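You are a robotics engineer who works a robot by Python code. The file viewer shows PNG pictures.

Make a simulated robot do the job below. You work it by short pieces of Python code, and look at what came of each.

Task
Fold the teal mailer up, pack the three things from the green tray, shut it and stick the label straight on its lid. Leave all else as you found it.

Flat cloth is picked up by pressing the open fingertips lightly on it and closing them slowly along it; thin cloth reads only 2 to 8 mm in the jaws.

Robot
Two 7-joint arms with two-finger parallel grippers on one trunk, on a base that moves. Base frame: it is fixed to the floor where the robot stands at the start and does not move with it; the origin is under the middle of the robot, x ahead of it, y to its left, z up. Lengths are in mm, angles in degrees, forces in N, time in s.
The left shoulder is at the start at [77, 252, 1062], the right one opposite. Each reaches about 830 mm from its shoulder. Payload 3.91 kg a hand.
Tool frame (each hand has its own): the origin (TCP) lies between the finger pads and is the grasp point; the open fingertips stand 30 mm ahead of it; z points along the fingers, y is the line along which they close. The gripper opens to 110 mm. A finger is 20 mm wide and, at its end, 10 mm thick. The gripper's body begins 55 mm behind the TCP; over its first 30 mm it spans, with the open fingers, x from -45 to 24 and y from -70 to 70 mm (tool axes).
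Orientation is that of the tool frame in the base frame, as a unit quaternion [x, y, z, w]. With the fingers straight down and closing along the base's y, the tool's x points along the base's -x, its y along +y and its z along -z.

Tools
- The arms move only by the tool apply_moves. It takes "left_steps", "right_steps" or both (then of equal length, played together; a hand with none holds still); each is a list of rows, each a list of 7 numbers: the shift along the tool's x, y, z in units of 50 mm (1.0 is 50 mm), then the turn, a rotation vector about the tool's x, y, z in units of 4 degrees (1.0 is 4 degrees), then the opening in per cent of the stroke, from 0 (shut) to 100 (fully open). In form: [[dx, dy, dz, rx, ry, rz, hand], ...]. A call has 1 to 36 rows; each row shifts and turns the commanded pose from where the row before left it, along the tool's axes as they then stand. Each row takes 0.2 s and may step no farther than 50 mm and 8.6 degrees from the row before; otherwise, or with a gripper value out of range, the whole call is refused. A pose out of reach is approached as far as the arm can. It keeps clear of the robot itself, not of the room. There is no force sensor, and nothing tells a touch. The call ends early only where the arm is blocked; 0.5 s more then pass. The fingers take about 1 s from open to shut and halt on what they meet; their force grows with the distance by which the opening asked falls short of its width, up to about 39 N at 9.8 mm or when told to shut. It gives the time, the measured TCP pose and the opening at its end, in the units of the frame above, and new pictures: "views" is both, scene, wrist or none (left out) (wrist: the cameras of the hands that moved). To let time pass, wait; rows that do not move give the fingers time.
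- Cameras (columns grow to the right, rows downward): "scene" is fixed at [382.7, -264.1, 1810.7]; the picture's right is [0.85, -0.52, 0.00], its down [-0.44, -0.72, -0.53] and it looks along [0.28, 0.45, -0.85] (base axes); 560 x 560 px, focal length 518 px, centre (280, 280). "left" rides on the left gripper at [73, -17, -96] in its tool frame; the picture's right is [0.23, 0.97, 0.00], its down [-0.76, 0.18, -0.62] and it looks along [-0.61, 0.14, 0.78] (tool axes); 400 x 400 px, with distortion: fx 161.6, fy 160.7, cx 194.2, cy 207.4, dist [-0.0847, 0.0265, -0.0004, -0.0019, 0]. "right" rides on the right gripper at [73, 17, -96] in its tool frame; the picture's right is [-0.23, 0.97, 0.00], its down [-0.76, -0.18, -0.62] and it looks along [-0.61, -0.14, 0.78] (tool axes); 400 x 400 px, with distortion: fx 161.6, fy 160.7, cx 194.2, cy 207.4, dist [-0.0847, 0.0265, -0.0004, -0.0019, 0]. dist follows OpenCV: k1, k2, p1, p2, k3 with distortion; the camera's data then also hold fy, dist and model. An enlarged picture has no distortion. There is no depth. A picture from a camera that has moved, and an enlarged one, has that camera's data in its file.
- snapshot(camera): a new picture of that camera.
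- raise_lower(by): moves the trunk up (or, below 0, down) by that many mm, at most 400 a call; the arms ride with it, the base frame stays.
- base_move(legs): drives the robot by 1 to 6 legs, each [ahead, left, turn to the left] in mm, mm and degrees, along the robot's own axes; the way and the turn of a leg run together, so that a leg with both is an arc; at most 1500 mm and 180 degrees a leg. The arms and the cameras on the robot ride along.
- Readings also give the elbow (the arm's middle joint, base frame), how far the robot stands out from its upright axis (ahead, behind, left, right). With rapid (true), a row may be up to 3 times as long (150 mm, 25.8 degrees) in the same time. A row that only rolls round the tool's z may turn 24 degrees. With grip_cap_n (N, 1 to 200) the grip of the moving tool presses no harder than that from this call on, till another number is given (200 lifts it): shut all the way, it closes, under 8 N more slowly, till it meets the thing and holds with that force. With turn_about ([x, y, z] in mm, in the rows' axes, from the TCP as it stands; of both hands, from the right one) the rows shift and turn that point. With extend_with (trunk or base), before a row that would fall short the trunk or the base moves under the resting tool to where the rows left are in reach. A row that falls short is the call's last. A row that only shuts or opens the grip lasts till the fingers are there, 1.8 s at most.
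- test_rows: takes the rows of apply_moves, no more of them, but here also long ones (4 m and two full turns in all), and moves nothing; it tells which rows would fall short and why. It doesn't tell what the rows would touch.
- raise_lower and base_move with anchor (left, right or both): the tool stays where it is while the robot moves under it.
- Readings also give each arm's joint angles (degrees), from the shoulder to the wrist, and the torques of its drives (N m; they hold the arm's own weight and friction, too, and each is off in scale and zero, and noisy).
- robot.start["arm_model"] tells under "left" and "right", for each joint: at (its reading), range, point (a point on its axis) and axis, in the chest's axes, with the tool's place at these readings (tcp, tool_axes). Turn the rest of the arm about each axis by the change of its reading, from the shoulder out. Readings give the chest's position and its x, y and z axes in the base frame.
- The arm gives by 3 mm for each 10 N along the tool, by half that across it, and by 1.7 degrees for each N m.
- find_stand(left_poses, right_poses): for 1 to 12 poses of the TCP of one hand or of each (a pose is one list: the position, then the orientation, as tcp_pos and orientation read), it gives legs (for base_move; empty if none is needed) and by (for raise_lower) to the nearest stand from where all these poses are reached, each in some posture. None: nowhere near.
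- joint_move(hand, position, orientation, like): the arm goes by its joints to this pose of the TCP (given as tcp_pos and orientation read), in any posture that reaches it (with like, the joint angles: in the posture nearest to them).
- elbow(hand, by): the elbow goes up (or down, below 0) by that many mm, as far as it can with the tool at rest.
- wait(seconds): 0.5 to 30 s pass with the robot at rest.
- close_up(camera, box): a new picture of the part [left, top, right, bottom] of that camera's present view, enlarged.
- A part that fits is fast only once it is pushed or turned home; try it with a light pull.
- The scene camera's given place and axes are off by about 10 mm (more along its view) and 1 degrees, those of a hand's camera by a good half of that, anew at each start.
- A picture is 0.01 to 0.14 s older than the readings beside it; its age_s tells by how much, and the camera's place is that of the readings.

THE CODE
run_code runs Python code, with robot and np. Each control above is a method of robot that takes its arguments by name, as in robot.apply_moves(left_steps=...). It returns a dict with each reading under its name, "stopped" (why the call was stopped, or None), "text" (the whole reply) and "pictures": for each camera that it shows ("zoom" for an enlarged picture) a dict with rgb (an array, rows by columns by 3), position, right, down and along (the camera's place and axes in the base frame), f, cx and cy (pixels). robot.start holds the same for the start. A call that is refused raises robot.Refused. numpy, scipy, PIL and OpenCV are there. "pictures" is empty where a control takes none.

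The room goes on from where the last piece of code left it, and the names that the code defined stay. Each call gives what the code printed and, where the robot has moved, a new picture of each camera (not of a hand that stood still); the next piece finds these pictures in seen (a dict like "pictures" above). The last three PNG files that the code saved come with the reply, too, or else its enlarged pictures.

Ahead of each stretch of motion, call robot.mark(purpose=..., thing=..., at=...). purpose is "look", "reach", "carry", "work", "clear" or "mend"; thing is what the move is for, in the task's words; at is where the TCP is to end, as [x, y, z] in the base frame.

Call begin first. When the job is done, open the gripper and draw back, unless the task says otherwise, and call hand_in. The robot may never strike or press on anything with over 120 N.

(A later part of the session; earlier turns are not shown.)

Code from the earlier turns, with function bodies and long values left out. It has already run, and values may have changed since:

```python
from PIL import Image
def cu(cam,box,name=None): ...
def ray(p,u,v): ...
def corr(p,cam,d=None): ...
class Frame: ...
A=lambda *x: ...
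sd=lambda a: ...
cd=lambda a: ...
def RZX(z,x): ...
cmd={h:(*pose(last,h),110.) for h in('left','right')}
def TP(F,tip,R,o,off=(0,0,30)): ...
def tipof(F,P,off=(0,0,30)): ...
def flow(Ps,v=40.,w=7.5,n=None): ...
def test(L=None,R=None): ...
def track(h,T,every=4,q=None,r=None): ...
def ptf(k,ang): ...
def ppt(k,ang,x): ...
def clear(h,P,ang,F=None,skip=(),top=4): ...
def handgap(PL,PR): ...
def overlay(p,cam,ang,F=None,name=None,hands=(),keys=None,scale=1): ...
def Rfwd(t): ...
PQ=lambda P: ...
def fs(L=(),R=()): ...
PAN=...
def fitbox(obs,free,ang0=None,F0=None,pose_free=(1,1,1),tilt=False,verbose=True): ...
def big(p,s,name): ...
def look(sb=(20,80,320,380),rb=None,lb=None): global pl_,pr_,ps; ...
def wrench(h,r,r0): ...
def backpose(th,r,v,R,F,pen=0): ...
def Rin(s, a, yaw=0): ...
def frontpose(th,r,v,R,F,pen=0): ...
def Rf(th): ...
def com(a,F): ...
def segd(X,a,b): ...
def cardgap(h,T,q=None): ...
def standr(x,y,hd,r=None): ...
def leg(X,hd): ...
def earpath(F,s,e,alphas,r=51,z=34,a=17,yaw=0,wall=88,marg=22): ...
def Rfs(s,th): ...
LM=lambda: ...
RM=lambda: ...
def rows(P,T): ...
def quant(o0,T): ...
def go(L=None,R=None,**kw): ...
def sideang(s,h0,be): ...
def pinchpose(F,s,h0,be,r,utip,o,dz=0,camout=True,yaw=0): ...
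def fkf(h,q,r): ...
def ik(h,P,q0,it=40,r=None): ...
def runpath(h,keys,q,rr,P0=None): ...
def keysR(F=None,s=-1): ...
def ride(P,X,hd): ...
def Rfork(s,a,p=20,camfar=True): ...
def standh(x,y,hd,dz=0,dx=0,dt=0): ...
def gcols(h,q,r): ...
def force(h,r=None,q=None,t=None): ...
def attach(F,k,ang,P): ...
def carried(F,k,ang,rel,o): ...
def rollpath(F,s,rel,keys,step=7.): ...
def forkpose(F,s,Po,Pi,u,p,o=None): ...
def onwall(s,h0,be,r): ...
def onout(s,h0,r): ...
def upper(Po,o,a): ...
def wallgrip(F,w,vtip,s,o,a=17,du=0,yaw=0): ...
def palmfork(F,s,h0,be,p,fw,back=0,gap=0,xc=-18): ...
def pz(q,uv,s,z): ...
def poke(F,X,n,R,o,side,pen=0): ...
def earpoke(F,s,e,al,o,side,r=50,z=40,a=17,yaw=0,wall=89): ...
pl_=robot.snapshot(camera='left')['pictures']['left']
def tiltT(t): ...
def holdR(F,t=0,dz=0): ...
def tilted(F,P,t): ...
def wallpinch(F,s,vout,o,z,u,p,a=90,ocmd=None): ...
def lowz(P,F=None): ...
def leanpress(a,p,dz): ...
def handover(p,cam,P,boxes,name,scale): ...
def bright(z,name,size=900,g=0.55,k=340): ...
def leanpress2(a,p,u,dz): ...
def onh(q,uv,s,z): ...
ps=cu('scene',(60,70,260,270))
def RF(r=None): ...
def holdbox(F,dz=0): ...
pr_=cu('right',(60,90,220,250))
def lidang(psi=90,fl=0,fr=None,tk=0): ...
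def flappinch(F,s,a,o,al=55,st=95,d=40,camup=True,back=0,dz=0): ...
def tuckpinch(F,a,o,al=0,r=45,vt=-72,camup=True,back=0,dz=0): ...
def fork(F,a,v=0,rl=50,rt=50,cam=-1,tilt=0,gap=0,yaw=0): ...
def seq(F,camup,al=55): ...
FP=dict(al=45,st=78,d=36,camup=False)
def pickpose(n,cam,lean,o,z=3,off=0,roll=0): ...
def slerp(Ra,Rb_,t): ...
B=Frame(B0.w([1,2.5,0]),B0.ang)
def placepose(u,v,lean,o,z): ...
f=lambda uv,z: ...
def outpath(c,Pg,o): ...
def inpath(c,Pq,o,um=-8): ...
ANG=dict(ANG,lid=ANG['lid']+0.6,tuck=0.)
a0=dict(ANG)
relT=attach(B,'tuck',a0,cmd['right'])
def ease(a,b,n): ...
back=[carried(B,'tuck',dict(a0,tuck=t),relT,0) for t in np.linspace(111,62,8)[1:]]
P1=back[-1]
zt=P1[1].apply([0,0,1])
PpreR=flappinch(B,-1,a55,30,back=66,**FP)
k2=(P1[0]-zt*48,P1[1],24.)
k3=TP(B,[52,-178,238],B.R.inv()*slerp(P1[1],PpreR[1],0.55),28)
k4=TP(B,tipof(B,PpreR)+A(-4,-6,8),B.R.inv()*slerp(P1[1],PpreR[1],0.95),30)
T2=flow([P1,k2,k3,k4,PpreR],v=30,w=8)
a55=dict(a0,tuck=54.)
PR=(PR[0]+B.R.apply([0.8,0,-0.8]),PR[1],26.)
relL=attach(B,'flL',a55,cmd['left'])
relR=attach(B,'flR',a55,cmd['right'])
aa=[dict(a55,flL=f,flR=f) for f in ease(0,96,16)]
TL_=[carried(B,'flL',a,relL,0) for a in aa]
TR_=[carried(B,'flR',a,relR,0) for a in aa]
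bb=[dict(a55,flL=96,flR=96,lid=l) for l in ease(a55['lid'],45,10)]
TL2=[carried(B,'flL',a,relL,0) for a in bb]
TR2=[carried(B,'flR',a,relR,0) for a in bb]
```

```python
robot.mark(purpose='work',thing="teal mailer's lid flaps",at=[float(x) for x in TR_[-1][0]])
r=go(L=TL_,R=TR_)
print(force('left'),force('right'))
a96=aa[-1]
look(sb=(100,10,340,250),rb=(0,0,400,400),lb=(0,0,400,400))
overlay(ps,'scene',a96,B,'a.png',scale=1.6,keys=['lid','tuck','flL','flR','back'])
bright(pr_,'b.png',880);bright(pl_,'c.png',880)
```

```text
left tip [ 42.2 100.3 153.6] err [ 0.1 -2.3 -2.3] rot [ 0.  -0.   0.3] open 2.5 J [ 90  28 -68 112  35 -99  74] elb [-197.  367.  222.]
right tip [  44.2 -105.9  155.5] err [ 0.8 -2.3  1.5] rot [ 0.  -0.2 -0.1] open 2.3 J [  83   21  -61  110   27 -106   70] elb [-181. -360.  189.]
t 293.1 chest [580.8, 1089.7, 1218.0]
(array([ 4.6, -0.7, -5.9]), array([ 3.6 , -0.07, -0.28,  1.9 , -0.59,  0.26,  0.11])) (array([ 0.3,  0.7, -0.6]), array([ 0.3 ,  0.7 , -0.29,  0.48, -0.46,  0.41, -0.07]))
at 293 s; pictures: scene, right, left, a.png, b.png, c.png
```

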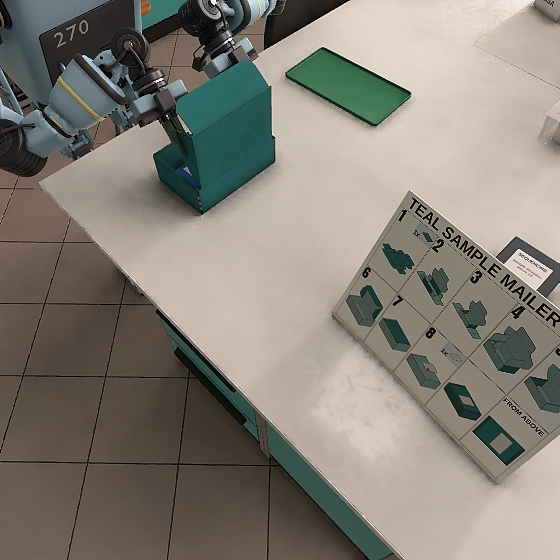

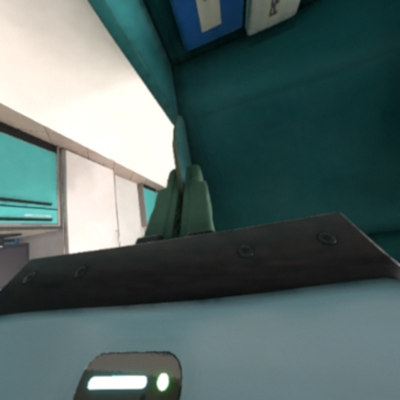

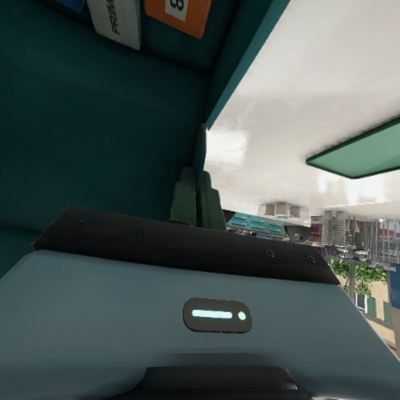

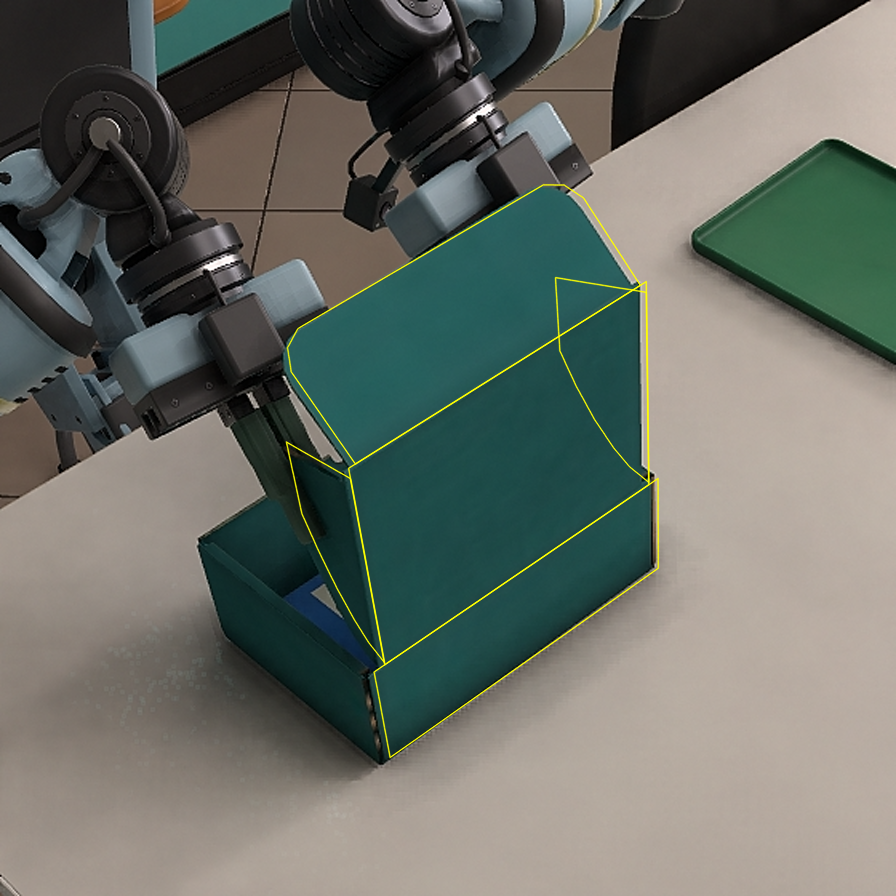

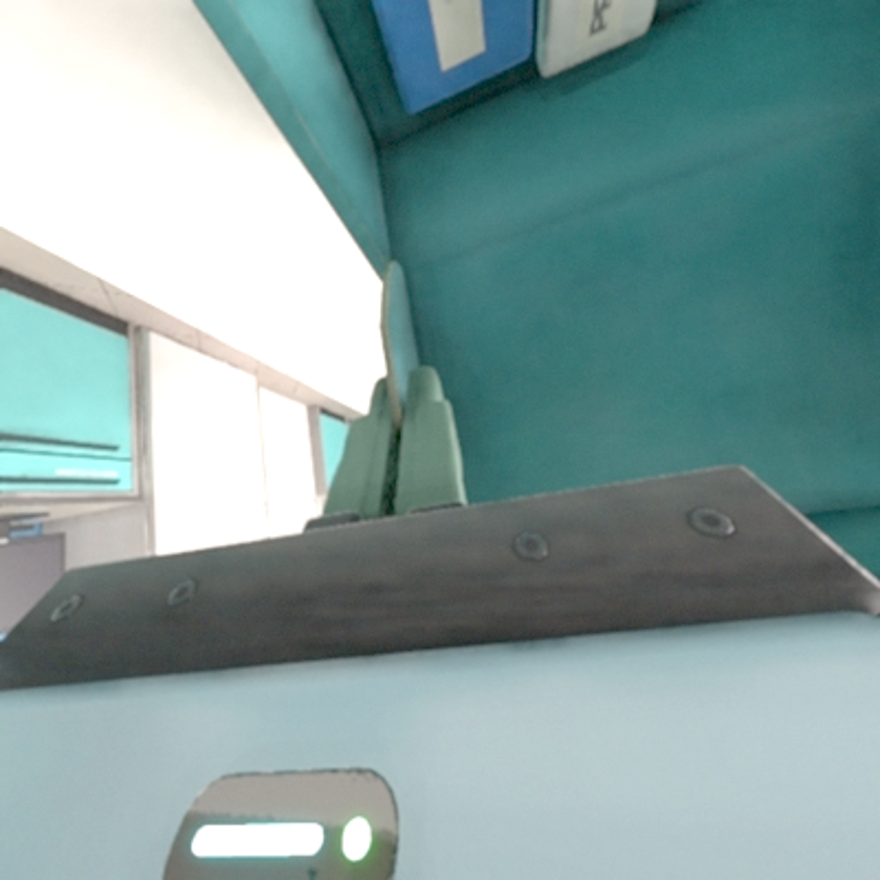

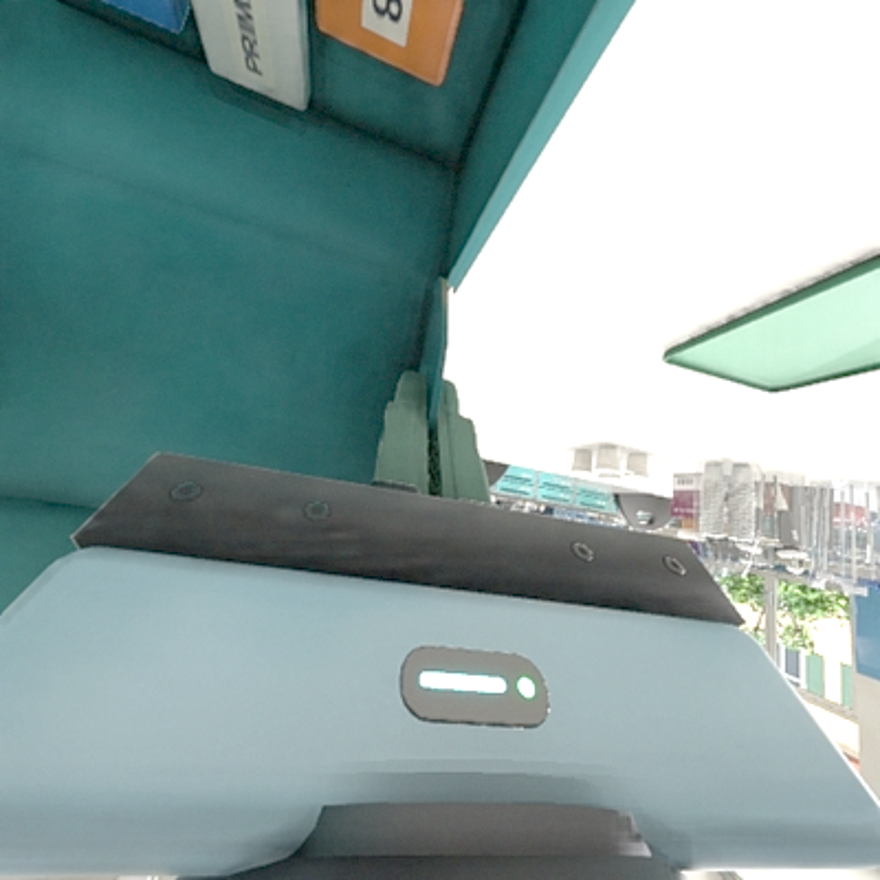

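```python
robot.mark(purpose='work',thing="teal mailer's lid",at=[float(x) for x in TR2[-1][0]])
bb=[dict(a55,flL=96,flR=96,lid=l) for l in ease(a55['lid'],44.5,11)]
TL2=[carried(B,'flL',a,relL,0) for a in bb];TR2=[carried(B,'flR',a,relR,0) for a in bb]
r=go(L=TL2,R=TR2)
print(force('left'),force('right'))
a45=bb[-1]
look(sb=(110,50,310,250),rb=(0,0,400,400),lb=(0,0,400,400))
overlay(ps,'scene',a45,B,'a.png',scale=1.6,keys=['lid','tuck','flR','back','outR'])
bright(pr_,'b.png',880);bright(pl_,'c.png',880)
```

```text
left tip [ -2.4 101.3 107.9] err [ 1.1 -1.4 -0.5] rot [ 0.1 -0.2  0.4] open 2.5 J [ 76  32 -95 122 -32 -95  97] elb [-245.  390.  150.]
right tip [  -1.8 -106.1  108.1] err [-0.7 -2.6  0.2] rot [ 0.2 -0.3  0.1] open 2.3 J [ 71  28 -89 120 -35 -97  93] elb [-229. -399.  123.]
t 295.7 chest [580.4, 1090.1, 1218.3]
(array([ 3.9,  2.1, -1. ]), array([ 0.91, -1.41, -1.99,  1.57, -0.05,  0.28,  0.35])) (array([-1.6, -0.5,  1. ]), array([ 0.01,  0.1 , -0.59, -0.65, -0.4 ,  0.15, -0.17]))
at 296 s; pictures: scene, right, left, a.png, b.png, c.png
```

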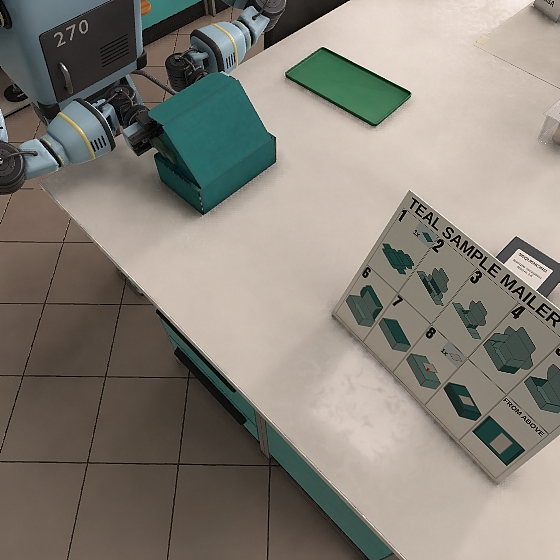

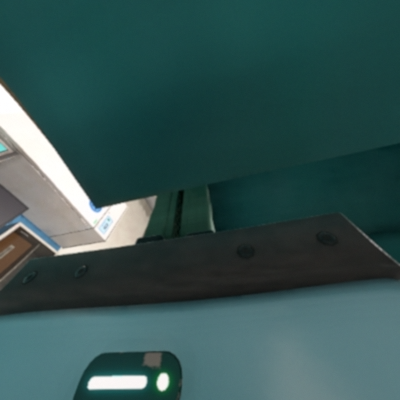

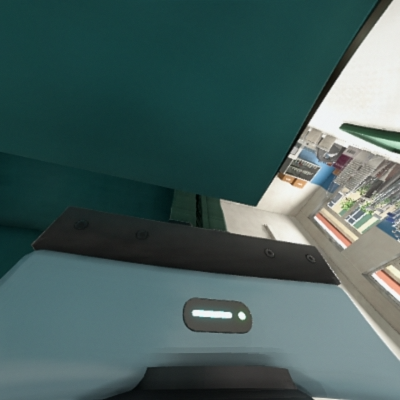

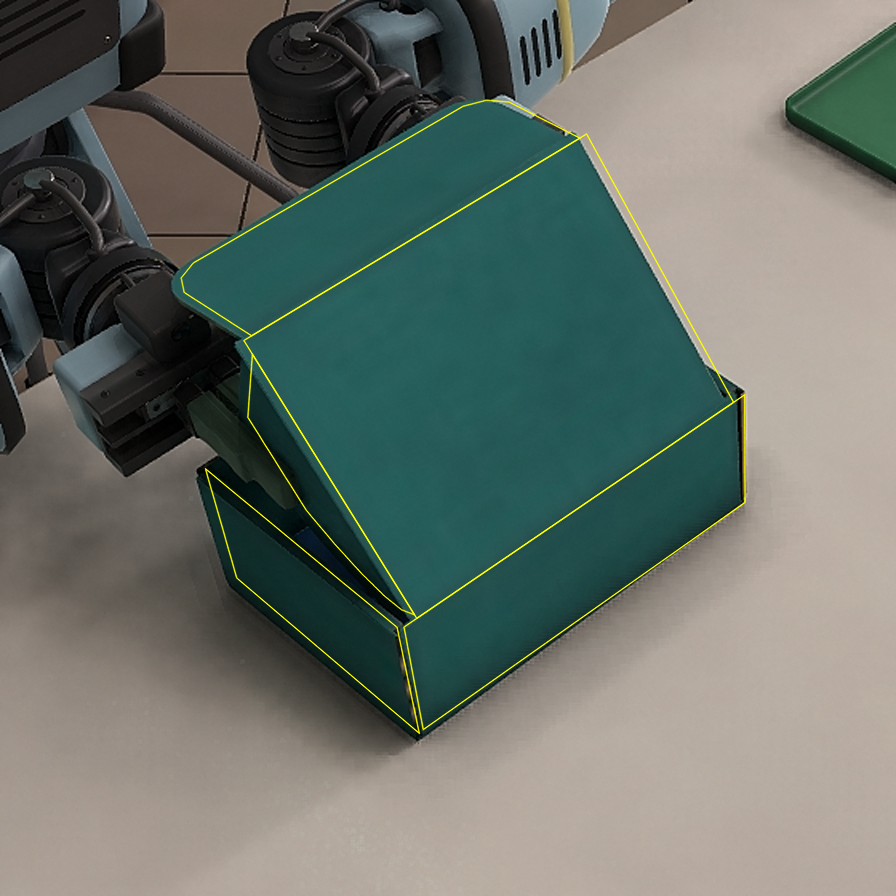

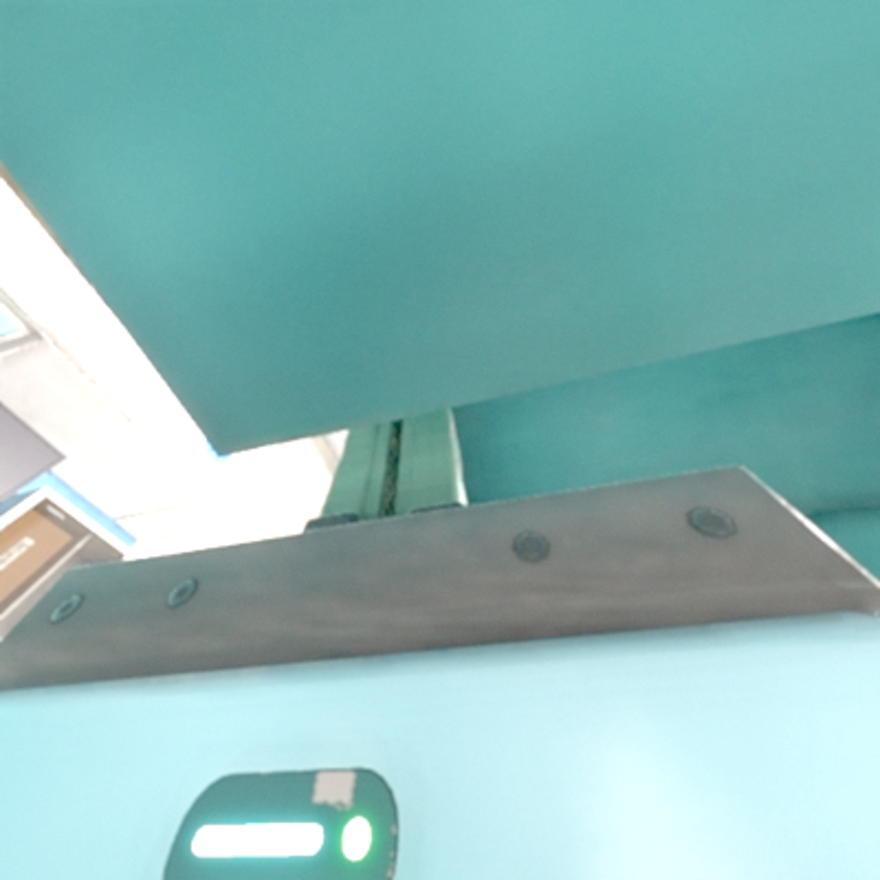

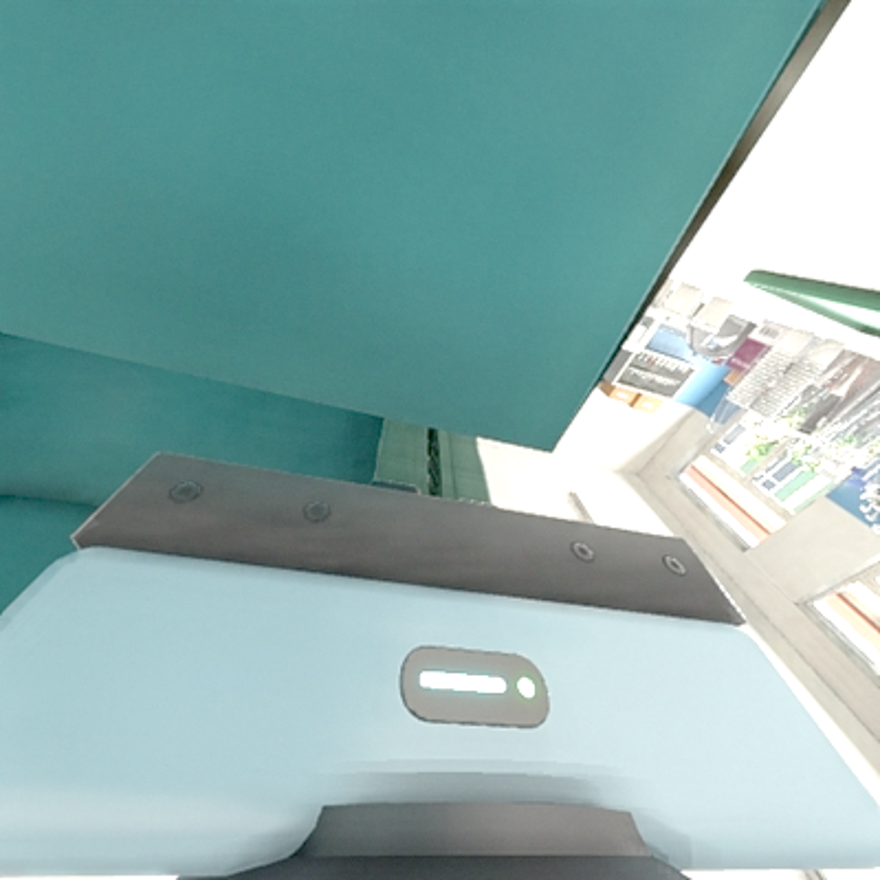

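```python
z=cu('scene',(145,125,225,205));bright(z,'a.png',1000)
z2=cu('scene',(225,100,295,170));bright(z2,'b.png',900)
B=Frame(B.w([0.3,-2,0]),B.ang)
def la(psi,tk,fl=90): return dict(ANG,lid=180-psi-ANG['back'],flL=fl,flR=fl,tuck=tk)
from scipy.optimize import brentq
def forkR(a,v=55,r=46,o=66.,g=2.,lift=0.,p=None,cam=-1):
    Rt,_=ptf('tuck',a);N=ppt('tuck',a,[302+r,v,-3-lift]);Rl,tl=ptf('lid',a)
    def gap(p):
        F=N+o*A(cd(p),0,sd(p));x=Rl.inv().apply(F-tl);return -x[2]-3-g
    if p is None: p=brentq(gap,-40,60)
    R=RZX([sd(p),0,-cd(p)],[0,cam,0]);return TP(B,N+o/2*A(cd(p),0,sd(p)),R,o),p
qq=A([100,10,-70,70,100,-95,-30])
for psi,tk in((47,54),(46.5,70),(46,85),(44,100),(40,108),(34,110),(28,109),(22,104)):
    a=la(psi,tk);P,p=forkR(a);qq,e,pts=ik('right',P,qq,60)
    print(psi,tk,'pitch',round(p),tipof(B,P).round(0),qq.round(0),round(e,1),'tucktip',ppt('tuck',a,[373.5,0,-3]).round(1),clear('right',P,a,skip=[('tip','tuck')],top=2))
def backstop(gap=0.5,lean=35,vt=48,z=44,o=20): return TP(B,[79+10+gap,vt,z],Rin(1,lean),o)
Pb=backstop();print(ppt('back',a45,[[78,0,-3],[153,0,-3]]))
for a in(la(47,54),la(28,109),la(0,90)): print(clear('left',Pb,a,top=4))
print(ik('left',Pb,A([90,25,-60,50,100,-70,30]),60)[:2])
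print([handgap(Pb,forkR(la(*x))[0]) for x in((47,54),(44,100),(22,104))])
```

```text
47 54 pitch -10 [-37.  55. 175.] [120.  -4. -95.  59. 113. -96. -26.] 0.0 tucktip [-94.6   0.  177.4] [(2.1, 'tip-1', 'lid'), (23.5, 'fing-1', 'lid')]
46.5 70 pitch -2 [-34.  55. 166.] [122.  -2. -97.  68. 108. -89. -20.] 0.0 tucktip [-90.5   0.  156.6] [(2.3, 'tip-1', 'lid'), (21.4, 'fing-1', 'lid')]
46 85 pitch 2 [-29.  55. 156.] [122.  -1. -99.  72. 104. -86. -18.] 0.0 tucktip [-81.8   0.  139. ] [(2.0, 'tip-1', 'lid'), (20.0, 'fing-1', 'lid')]
44 100 pitch 4 [-23.  55. 144.] [ 122.   -1. -100.   72.  102.  -84.  -17.] 0.0 tucktip [-70.2   0.  120.7] [(2.6, 'tip-1', 'lid'), (16.6, 'fing+1', 'tuck')]
40 108 pitch 6 [-22.  55. 133.] [ 121.   -0. -101.   75.  100.  -81.  -15.] 0.0 tucktip [-64.1   0.  105.7] [(2.0, 'tip-1', 'lid'), (13.0, 'fing+1', 'tuck')]
34 110 pitch 12 [-26.  55. 121.] [ 122.    0. -103.   81.   95.  -77.   -9.] 0.0 tucktip [-64.   0.  90.] [(2.5, 'tip-1', 'lid'), (11.8, 'fing+1', 'tuck')]
28 109 pitch 18 [-31.  55. 111.] [ 123.    1. -106.   88.   88.  -74.   -1.] 0.0 tucktip [-65.9   0.   75.3] [(2.1, 'tip-1', 'lid'), (12.4, 'fing+1', 'tuck')]
22 104 pitch 25 [-38.  55. 100.] [ 125.    0. -110.   95.   80.  -72.    9.] 0.0 tucktip [-71.3   0.   61. ] [(2.1, 'tip-1', 'lid'), (4.5, 'tip+1', 'front')]
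[[77.55  0.    0.46]
 [79.33  0.   75.44]]
[(-1.8, 'car+1', 'back'), (-1.8, 'car+1', 'beL'), (-0.5, 'car+1', 'lid'), (-0.5, 'car+1', 'outL')]
[(-1.8, 'car+1', 'back'), (-1.8, 'car+1', 'beL'), (-0.5, 'car+1', 'lid'), (-0.5, 'car+1', 'outL')]
[(-1.8, 'car+1', 'back'), (-1.8, 'car+1', 'beL'), (-0.5, 'car+1', 'lid'), (-0.5, 'car+1', 'outL')]
(array([ 80.51,  20.36, -56.78,  53.98, 108.19, -71.47,  16.08]), np.float64(0.00024213802092274051))
[(63.0, 'tip-1'), (47.4, 'tip-1'), (54.7, 'tip-1')]
at 296 s; pictures: a.png, b.png
```

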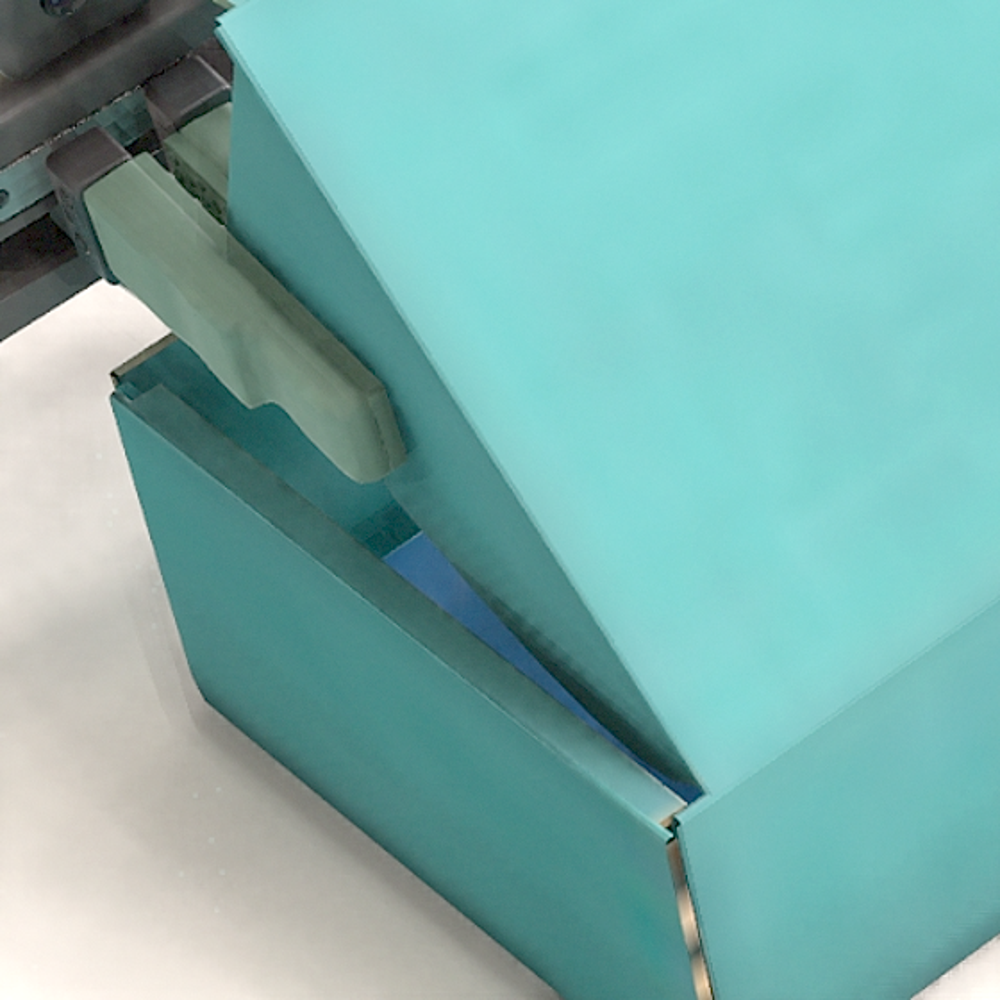

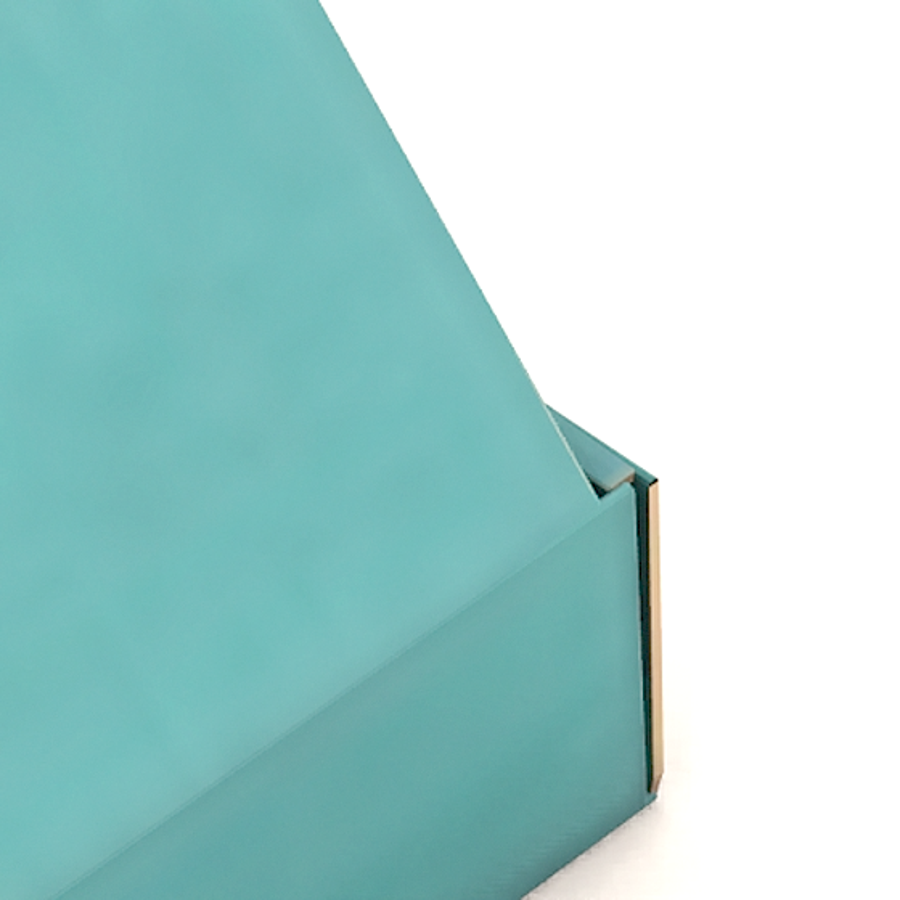

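```python
obs=[('scene',z,1000/560,{('outR',76.5,-196,-3):(668,842),('outR',-76.5,-196,-3):(111,396),('outR',-76.5,-119,-3):(206,700),('lid',302,-106.5,-3):(217,22),('lid',153.5,-106.5,-3):(706,792)})]
Fs,as_=fitbox(obs,['lid'],a45,F0=B)
im=overlay(z,'scene',as_,Fs,'a.png',scale=1000/560,keys=['lid','flR','spR','outR'])
im=(np.clip((im/255.)**0.6*300,0,255)).astype(np.uint8);Image.fromarray(im).save('a.png')
print(ppt('flR',a45,np.c_[A(PAN['flR'][3]),np.full(8,-1.5)]).round(1))
print(ppt('spR',a45,np.c_[A(PAN['spR'][3]),np.full(4,-3)]).round(1))
# the flap's lower edge as seen, cut with the flap's plane
qz=corr(z,'scene');Rp,t=ptf('flR',as_);n_=Fs.R.apply(Rp.apply([0,0,1]));p0=Fs.w(Rp.apply([200,-140,-3])+t)
for uv in((387,487),(420,532),(480,600),(540,665),(600,722),(680,778)):
    o,d=ray(qz,uv[0]*.56,uv[1]*.56);X=o+d*((p0-o)@n_)/(d@n_);x=Rp.inv().apply(Fs.l(X)-t);print(uv,'B',Fs.l(X).round(1),'s,d',round(x[0]-153.5,1),round(-x[1]-106.5,1))
```

```text
s ('outR', 76.5, -196, -3) 2.4; s ('outR', -76.5, -196, -3) 0.3; s ('outR', -76.5, -119, -3) 1.8; s ('lid', 302, -106.5, -3) 2.1; s ('lid', 153.5, -106.5, -3) 3.1; 
frame in TF [333.7  53.9   0. ] yaw -88.66 dz,pitch,roll [0. 0. 0.] {'back': 88.6, 'front': 89.0, 'lid': 45.8, 'flR': 96.0, 'flL': 96.0, 'beL': 90.0, 'beR': 90.0, 'outR': 90.0, 'outL': 90.0, 'feL': 90.0, 'feR': 90.0, 'spR': 90.0, 'inR': 90.0, 'spL': 90.0, 'inL': 90.0, 'tuck': 54.0}
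[[  76.5 -106.5   77.4]
 [  62.8 -104.9   69.5]
 [  47.9 -103.5   66.5]
 [  27.5 -102.    66.5]
 [   5.  -100.5   70.1]
 [ -17.4  -99.2   76.5]
 [ -52.9  -99.2  114.5]
 [ -18.9 -106.5  179.2]]
[[ -73.  -117.5   78.5]
 [  73.  -117.5   78.5]
 [  73.  -111.    78.5]
 [ -73.  -111.    78.5]]
(387, 487) B [ -17.9 -101.3   81.7] s,d 71.1 64.5
(420, 532) B [  -9.8 -101.5   76.4] s,d 61.7 62.4
(480, 600) B [   7.1 -102.4   72.1] s,d 46.8 53.4
(540, 665) B [  24.3 -103.5   68.9] s,d 32.5 43.2
(600, 722) B [  42.5 -104.8   68.8] s,d 19.7 30.3
(680, 778) B [  68.8 -107.4   76.2] s,d 6.5 6.1
at 296 s; pictures: a.png
```

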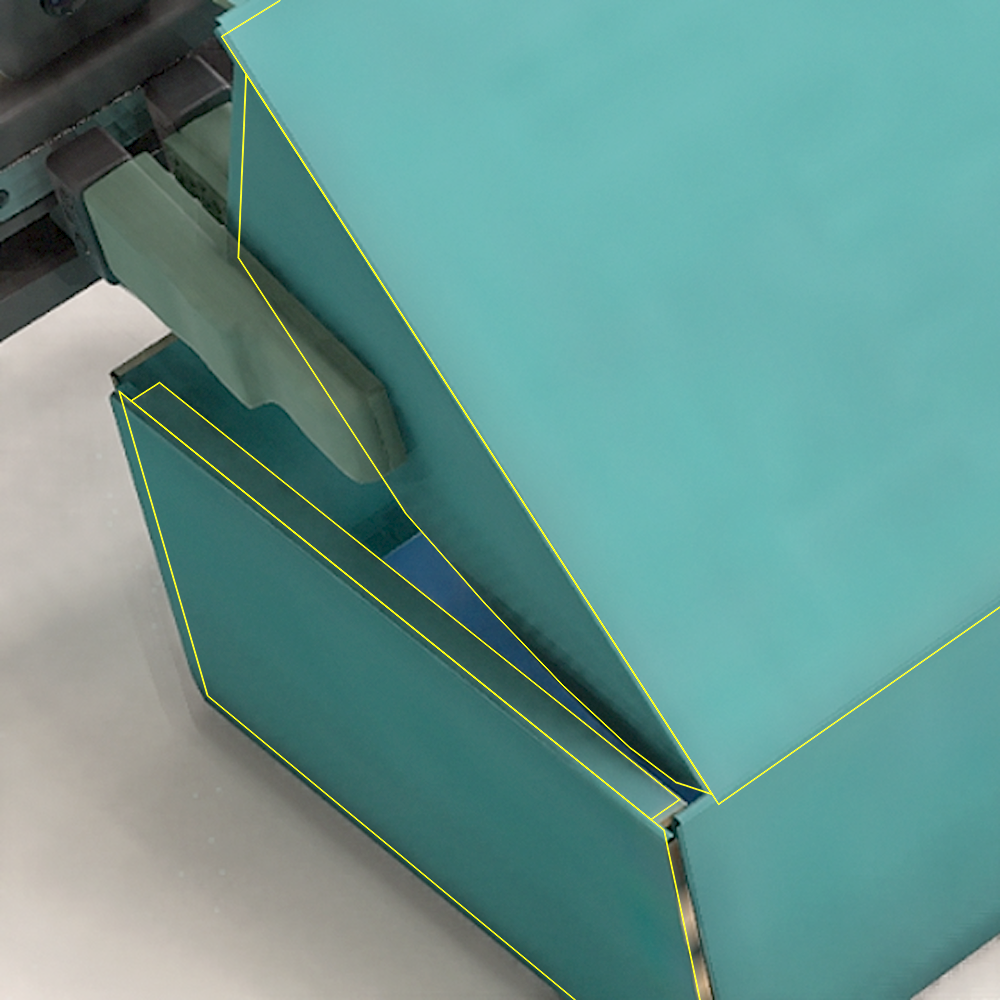

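```python
a47=la(46.5,54,90);c=cmd['right'];Rc=B.R.inv()*c[1];t0=tipof(B,c)
Ph,p=forkR(a47,lift=4,g=5);print(tipof(B,Ph),p)
c0=(c[0]+B.R.apply([0,-1,0]),c[1],22.)
ks=[c0,TP(B,t0+A(-58,-4,2),Rc,22),TP(B,[-78,-150,135],B.R.inv()*slerp(c[1],Ph[1],0.15),26),TP(B,[-62,-165,205],B.R.inv()*slerp(c[1],Ph[1],0.5),45),TP(B,[-42,-60,228],B.R.inv()*slerp(c[1],Ph[1],0.85),62),TP(B,tipof(B,Ph)+A(0,-12,26),B.R.inv()*Ph[1],66),Ph]
TR_=flow(ks,v=36,w=8)
for P in TR_: print(tipof(B,P).round(0),clear('right',P,a47,top=2),handgap(cmd['left'],P))
track('right',TR_,every=3)
print(test(R=[c0]+TR_))
```

```text
[-38.07  55.   178.17] -8.666925645133565
[ -32. -100.  108.] [(2.1, 'tip-1', 'flR'), (5.4, 'fing-1', 'flR')] (47.1, 'body')
[ -56. -103.  109.] [(6.7, 'tip-1', 'flR'), (12.8, 'tip+1', 'flR')] (51.8, 'body')
[ -64. -113.  112.] [(9.2, 'tip+1', 'flR'), (19.2, 'tip-1', 'flR')] (67.9, 'body')
[ -71. -131.  120.] [(17.6, 'tip+1', 'flR'), (31.1, 'tip+1', 'inR')] (94.4, 'body')
[ -77. -148.  131.] [(33.1, 'tip+1', 'flR'), (41.0, 'fing+1', 'tuck')] (117.6, 'body')
[ -79. -152.  141.] [(36.2, 'tip+1', 'tuck'), (38.6, 'fing+1', 'tuck')] (125.9, 'body')
[ -77. -155.  153.] [(30.4, 'tip+1', 'tuck'), (36.6, 'fing+1', 'tuck')] (134.5, 'body')
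[ -74. -158.  166.] [(27.2, 'tip+1', 'tuck'), (38.1, 'fing+1', 'tuck')] (144.9, 'body')
[ -69. -161.  180.] [(28.8, 'tip+1', 'tuck'), (43.2, 'fing+1', 'tuck')] (156.3, 'body')
[ -65. -163.  192.] [(33.8, 'tip+1', 'tuck'), (50.6, 'fing+1', 'tuck')] (167.7, 'body')
[ -62. -165.  201.] [(39.4, 'tip+1', 'tuck'), (58.4, 'fing+1', 'tuck')] (172.0, 'tip+1')
[ -62. -164.  207.] [(43.1, 'tip+1', 'tuck'), (64.3, 'fing+1', 'tuck')] (173.4, 'tip+1')
[ -60. -156.  213.] [(42.0, 'tip+1', 'tuck'), (63.4, 'tip+1', 'lid')] (168.0, 'tip+1')
[ -57. -141.  218.] [(39.5, 'tip+1', 'tuck'), (58.5, 'tip-1', 'lid')] (156.7, 'tip+1')
[ -53. -121.  223.] [(38.0, 'tip+1', 'tuck'), (49.0, 'tip-1', 'lid')] (141.9, 'tip+1')
[-49. -99. 226.] [(40.9, 'tip+1', 'tuck'), (42.5, 'tip-1', 'lid')] (125.9, 'tip+1')
[-45. -77. 228.] [(42.7, 'tip-1', 'lid'), (42.7, 'tip-1', 'tuck')] (110.7, 'tip+1')
[-41. -55. 228.] [(43.0, 'tip-1', 'lid'), (43.0, 'tip-1', 'tuck')] (97.2, 'tip+1')
[-39. -27. 225.] [(40.6, 'tip-1', 'lid'), (40.6, 'tip-1', 'tuck')] (77.8, 'tip+1')
[-38.   3. 219.] [(35.5, 'tip-1', 'lid'), (35.5, 'tip-1', 'tuck')] (59.6, 'tip+1')
[-38.  30. 211.] [(28.7, 'tip-1', 'lid'), (28.7, 'tip-1', 'tuck')] (49.8, 'tip+1')
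[-38.  46. 201.] [(21.0, 'tip-1', 'lid'), (21.4, 'tip-1', 'tuck')] (42.9, 'tip+1')
[-38.  55. 178.] [(4.1, 'tip+1', 'tuck'), (5.3, 'tip-1', 'lid')] (24.6, 'tip+1')
r 0 [  67.   28.  -88.  124.  -39. -100.   89.] err 0.0 elbow [-245. -393.  107.] wrist [-251.  -84.  116.]
r 3 [ 60.  37. -81. 139. -35. -95.  77.] err 0.0 elbow [-285. -443.  102.] wrist [-289. -139.  150.]
r 6 [ 70.  51. -72. 140.  -0. -86.  65.] err 98.9 elbow [-290. -508.  174.] wrist [-231. -207.  210.]
r 9 [ 86.  56. -63. 140.  43. -78.  44.] err 37.6 elbow [-280. -529.  245.] wrist [-207. -239.  322.]
r 12 [ 98.  51. -62. 130.  73. -82.  20.] err 0.0 elbow [-249. -509.  284.] wrist [-168. -231.  390.]
r 15 [108.  34. -68. 109.  89. -93.   5.] err 0.0 elbow [-187. -429.  320.] wrist [ -96. -156.  433.]
r 18 [118.  16. -80.  85. 101. -96. -10.] err 0.0 elbow [-158. -329.  370.] wrist [-37. -55. 443.]
r 21 [122.  -3. -92.  61. 112. -98. -24.] err 0.0 elbow [-161. -219.  389.] wrist [ -5.  46. 419.]
r 22 [121.  -4. -95.  60. 112. -95. -24.] err 0.0 elbow [-160. -211.  381.] wrist [ -5.  55. 396.]
right hand would fall short: row 6, 7, 8, 9, 10, 11, 12, 13, 14, 15, 16 (row 6: joint 4 at its end (1 is at the shoulder); short by 5.0 mm and 1.0 degrees; another posture of the arm reaches the last pose; with extend_with the robot looks for a place from which the rows are in reach)
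at 296 s; pictures: scene
```

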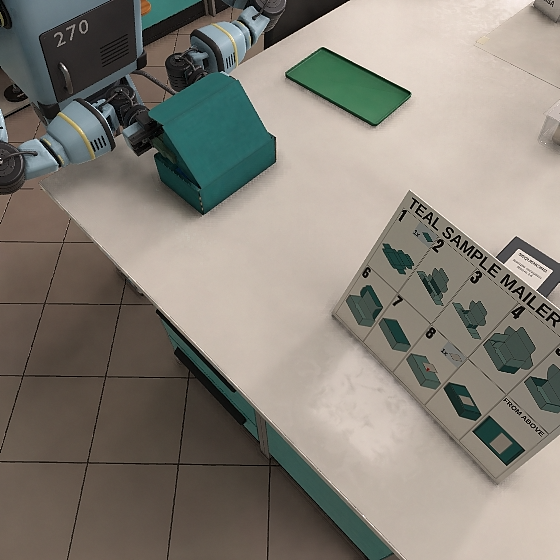

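```python
def Rs(t): return B.R.inv()*slerp(c[1],Ph[1],t)
ks=[c0,TP(B,t0+A(-54,-4,1),Rc,22),TP(B,[-64,-128,108],Rs(0.04),22),TP(B,[-25,-168,125],Rs(0.22),28),TP(B,[-8,-165,185],Rs(0.52),45),TP(B,[-28,-75,222],Rs(0.83),62),TP(B,tipof(B,Ph)+A(0,-14,26),B.R.inv()*Ph[1],66),Ph]
TR_=flow(ks,v=36,w=8)
for P in TR_: print(tipof(B,P).round(0),clear('right',P,a47,top=2))
track('right',TR_,every=2)
print(test(R=[c0]+TR_))
```

```text
[-33. -99. 108.] [(0.4, 'tip-1', 'flR'), (5.5, 'fing-1', 'flR')]
[ -53. -103.  109.] [(6.8, 'tip-1', 'flR'), (11.9, 'tip+1', 'flR')]
[ -63. -125.  108.] [(7.3, 'tip+1', 'flR'), (20.1, 'tip+1', 'inR')]
[ -61. -140.  109.] [(12.9, 'tip+1', 'flR'), (20.2, 'tip+1', 'outR')]
[ -48. -155.  114.] [(23.5, 'tip+1', 'flR'), (28.4, 'tip+1', 'outR')]
[ -32. -166.  120.] [(24.1, 'body', 'tuck'), (33.1, 'tip+1', 'flR')]
[ -23. -168.  128.] [(22.6, 'body', 'tuck'), (34.4, 'tip+1', 'flR')]
[ -17. -168.  138.] [(27.3, 'body', 'tuck'), (33.1, 'tip+1', 'flR')]
[ -12. -168.  150.] [(31.9, 'tip+1', 'flR'), (36.5, 'body', 'tuck')]
[  -9. -167.  164.] [(30.7, 'tip+1', 'flR'), (32.4, 'tip+1', 'lid')]
[  -7. -166.  176.] [(29.6, 'tip+1', 'flR'), (29.9, 'tip+1', 'lid')]
[  -8. -165.  186.] [(28.5, 'tip+1', 'lid'), (29.9, 'tip+1', 'flR')]
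[ -11. -158.  195.] [(25.6, 'tip+1', 'lid'), (28.5, 'tip+1', 'tuck')]
[ -15. -144.  205.] [(24.2, 'tip+1', 'tuck'), (25.3, 'tip+1', 'lid')]
[ -19. -125.  213.] [(25.8, 'tip+1', 'tuck'), (30.3, 'tip+1', 'lid')]
[ -23. -104.  219.] [(30.8, 'tip+1', 'tuck'), (39.0, 'tip+1', 'lid')]
[-27. -83. 222.] [(36.5, 'tip+1', 'tuck'), (43.7, 'tip-1', 'lid')]
[-30. -60. 221.] [(38.5, 'tip+1', 'tuck'), (41.9, 'tip-1', 'lid')]
[-33. -29. 219.] [(38.2, 'tip-1', 'lid'), (38.2, 'tip-1', 'tuck')]
[-35.   2. 215.] [(33.2, 'tip-1', 'lid'), (33.2, 'tip-1', 'tuck')]
[-37.  28. 209.] [(27.4, 'tip-1', 'lid'), (27.4, 'tip-1', 'tuck')]
[-38.  44. 201.] [(20.9, 'tip-1', 'lid'), (21.2, 'tip-1', 'tuck')]
[-38.  55. 178.] [(4.1, 'tip+1', 'tuck'), (5.3, 'tip-1', 'lid')]
r 0 [  67.   27.  -88.  124.  -39. -100.   89.] err 0.0 elbow [-245. -391.  106.] wrist [-252.  -82.  116.]
r 2 [ 60.  34. -85. 133. -41. -97.  82.] err 0.0 elbow [-279. -426.   94.] wrist [-283. -119.  125.]
r 4 [ 65.  46. -81. 139. -23. -86.  78.] err 0.0 elbow [-287. -483.  140.] wrist [-262. -176.  160.]
r 6 [ 75.  53. -77. 139.   0. -73.  68.] err 0.0 elbow [-287. -516.  194.] wrist [-223. -214.  207.]
r 8 [ 87.  56. -76. 135.  27. -67.  52.] err 0.0 elbow [-279. -527.  241.] wrist [-188. -233.  265.]
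r 10 [ 98.  56. -76. 129.  54. -66.  32.] err 0.0 elbow [-266. -524.  280.] wrist [-152. -241.  324.]
r 12 [106.  51. -76. 120.  74. -72.  15.] err 0.0 elbow [-245. -506.  308.] wrist [-118. -232.  372.]
r 14 [111.  41. -76. 110.  87. -82.   4.] err 0.0 elbow [-208. -462.  333.] wrist [ -86. -190.  412.]
r 16 [115.  29. -78.  98.  95. -91.  -4.] err 0.0 elbow [-177. -401.  353.] wrist [ -54. -130.  435.]
r 18 [119.  17. -83.  84. 102. -94. -11.] err 0.0 elbow [-159. -331.  374.] wrist [-31. -57. 437.]
r 20 [122.   3. -90.  68. 109. -97. -20.] err 0.0 elbow [-157. -249.  389.] wrist [-11.  20. 428.]
r 22 [121.  -4. -96.  60. 113. -95. -25.] err 0.0 elbow [-161. -211.  383.] wrist [ -5.  55. 396.]
every row is in reach
at 296 s; pictures: scene
```

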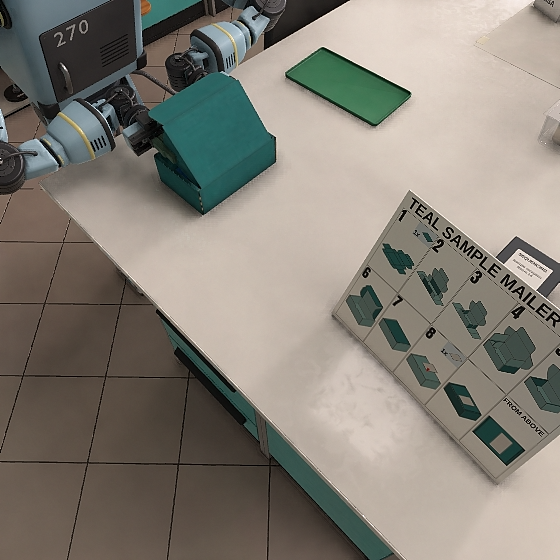

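```python
ks=[c0,TP(B,t0+A(-30,-4,0.5),Rc,22),TP(B,t0+A(-58,-7,1),Rc,22),TP(B,[-66,-130,108],Rs(0.04),22),TP(B,[-25,-168,125],Rs(0.22),28),TP(B,[-8,-165,185],Rs(0.52),45),TP(B,[-28,-75,222],Rs(0.83),62),TP(B,tipof(B,Ph)+A(0,-14,26),B.R.inv()*Ph[1],66),TP(B,tipof(B,Ph)+A(0,-1,7),B.R.inv()*Ph[1],66)]
TR_=flow(ks,v=34,w=8)+[Ph]
t=test(R=[c0]+TR_);print(t,min(clear('right',P,a47,top=1)[0] for P in TR_[2:-1]))
if 'every row' in t:
    robot.mark(purpose='clear',thing="teal mailer's right lid flap",at=[float(x) for x in ks[3][0]])
    r=go(R=[c0,c0]+TR_[:4])
    robot.mark(purpose='reach',thing="teal mailer's tuck",at=[float(x) for x in Ph[0]])
    r=go(R=TR_[4:])
    look(sb=(110,30,310,230),rb=(0,0,400,400))
    overlay(pr_,'right',a47,B,'c.png',scale=2.2,keys=['lid','tuck','front','back'])
```

```text
every row is in reach (7.6, 'tip+1', 'flR')
left tip [ -4.5 103.3 107.2] err [-0.6 -1.4 -1.2] rot [ 0.4 -0.4  0.3] open 2.5 J [ 76  32 -95 122 -32 -95  97] elb [-243.  389.  147.]
right tip [ -65.1 -139.5  110.4] err [-0.2 -1.   2. ] rot [-0.2  0.3 -0.1] open 23.4 J [ 67  39 -89 137 -33 -97  84] elb [-266. -453.  124.]
t 297.3 chest [580.5, 1090.1, 1218.2]
left tip [ -4.4 103.4 107.2] err [-0.6 -1.3 -1.3] rot [ 0.4 -0.4  0.3] open 2.5 J [ 76  32 -95 122 -32 -95  97] elb [-243.  389.  147.]
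right tip [-39.1  55.9 176.2] err [-1.   1.1 -1.9] rot [-0.4  0.  -0.2] open 66.5 J [ 116   -4  -87   60  104 -100  -23] elb [-158. -209.  357.]
t 301.7 chest [580.4, 1090.1, 1218.2]
at 302 s; pictures: scene, right, a.png, b.png, c.png
```

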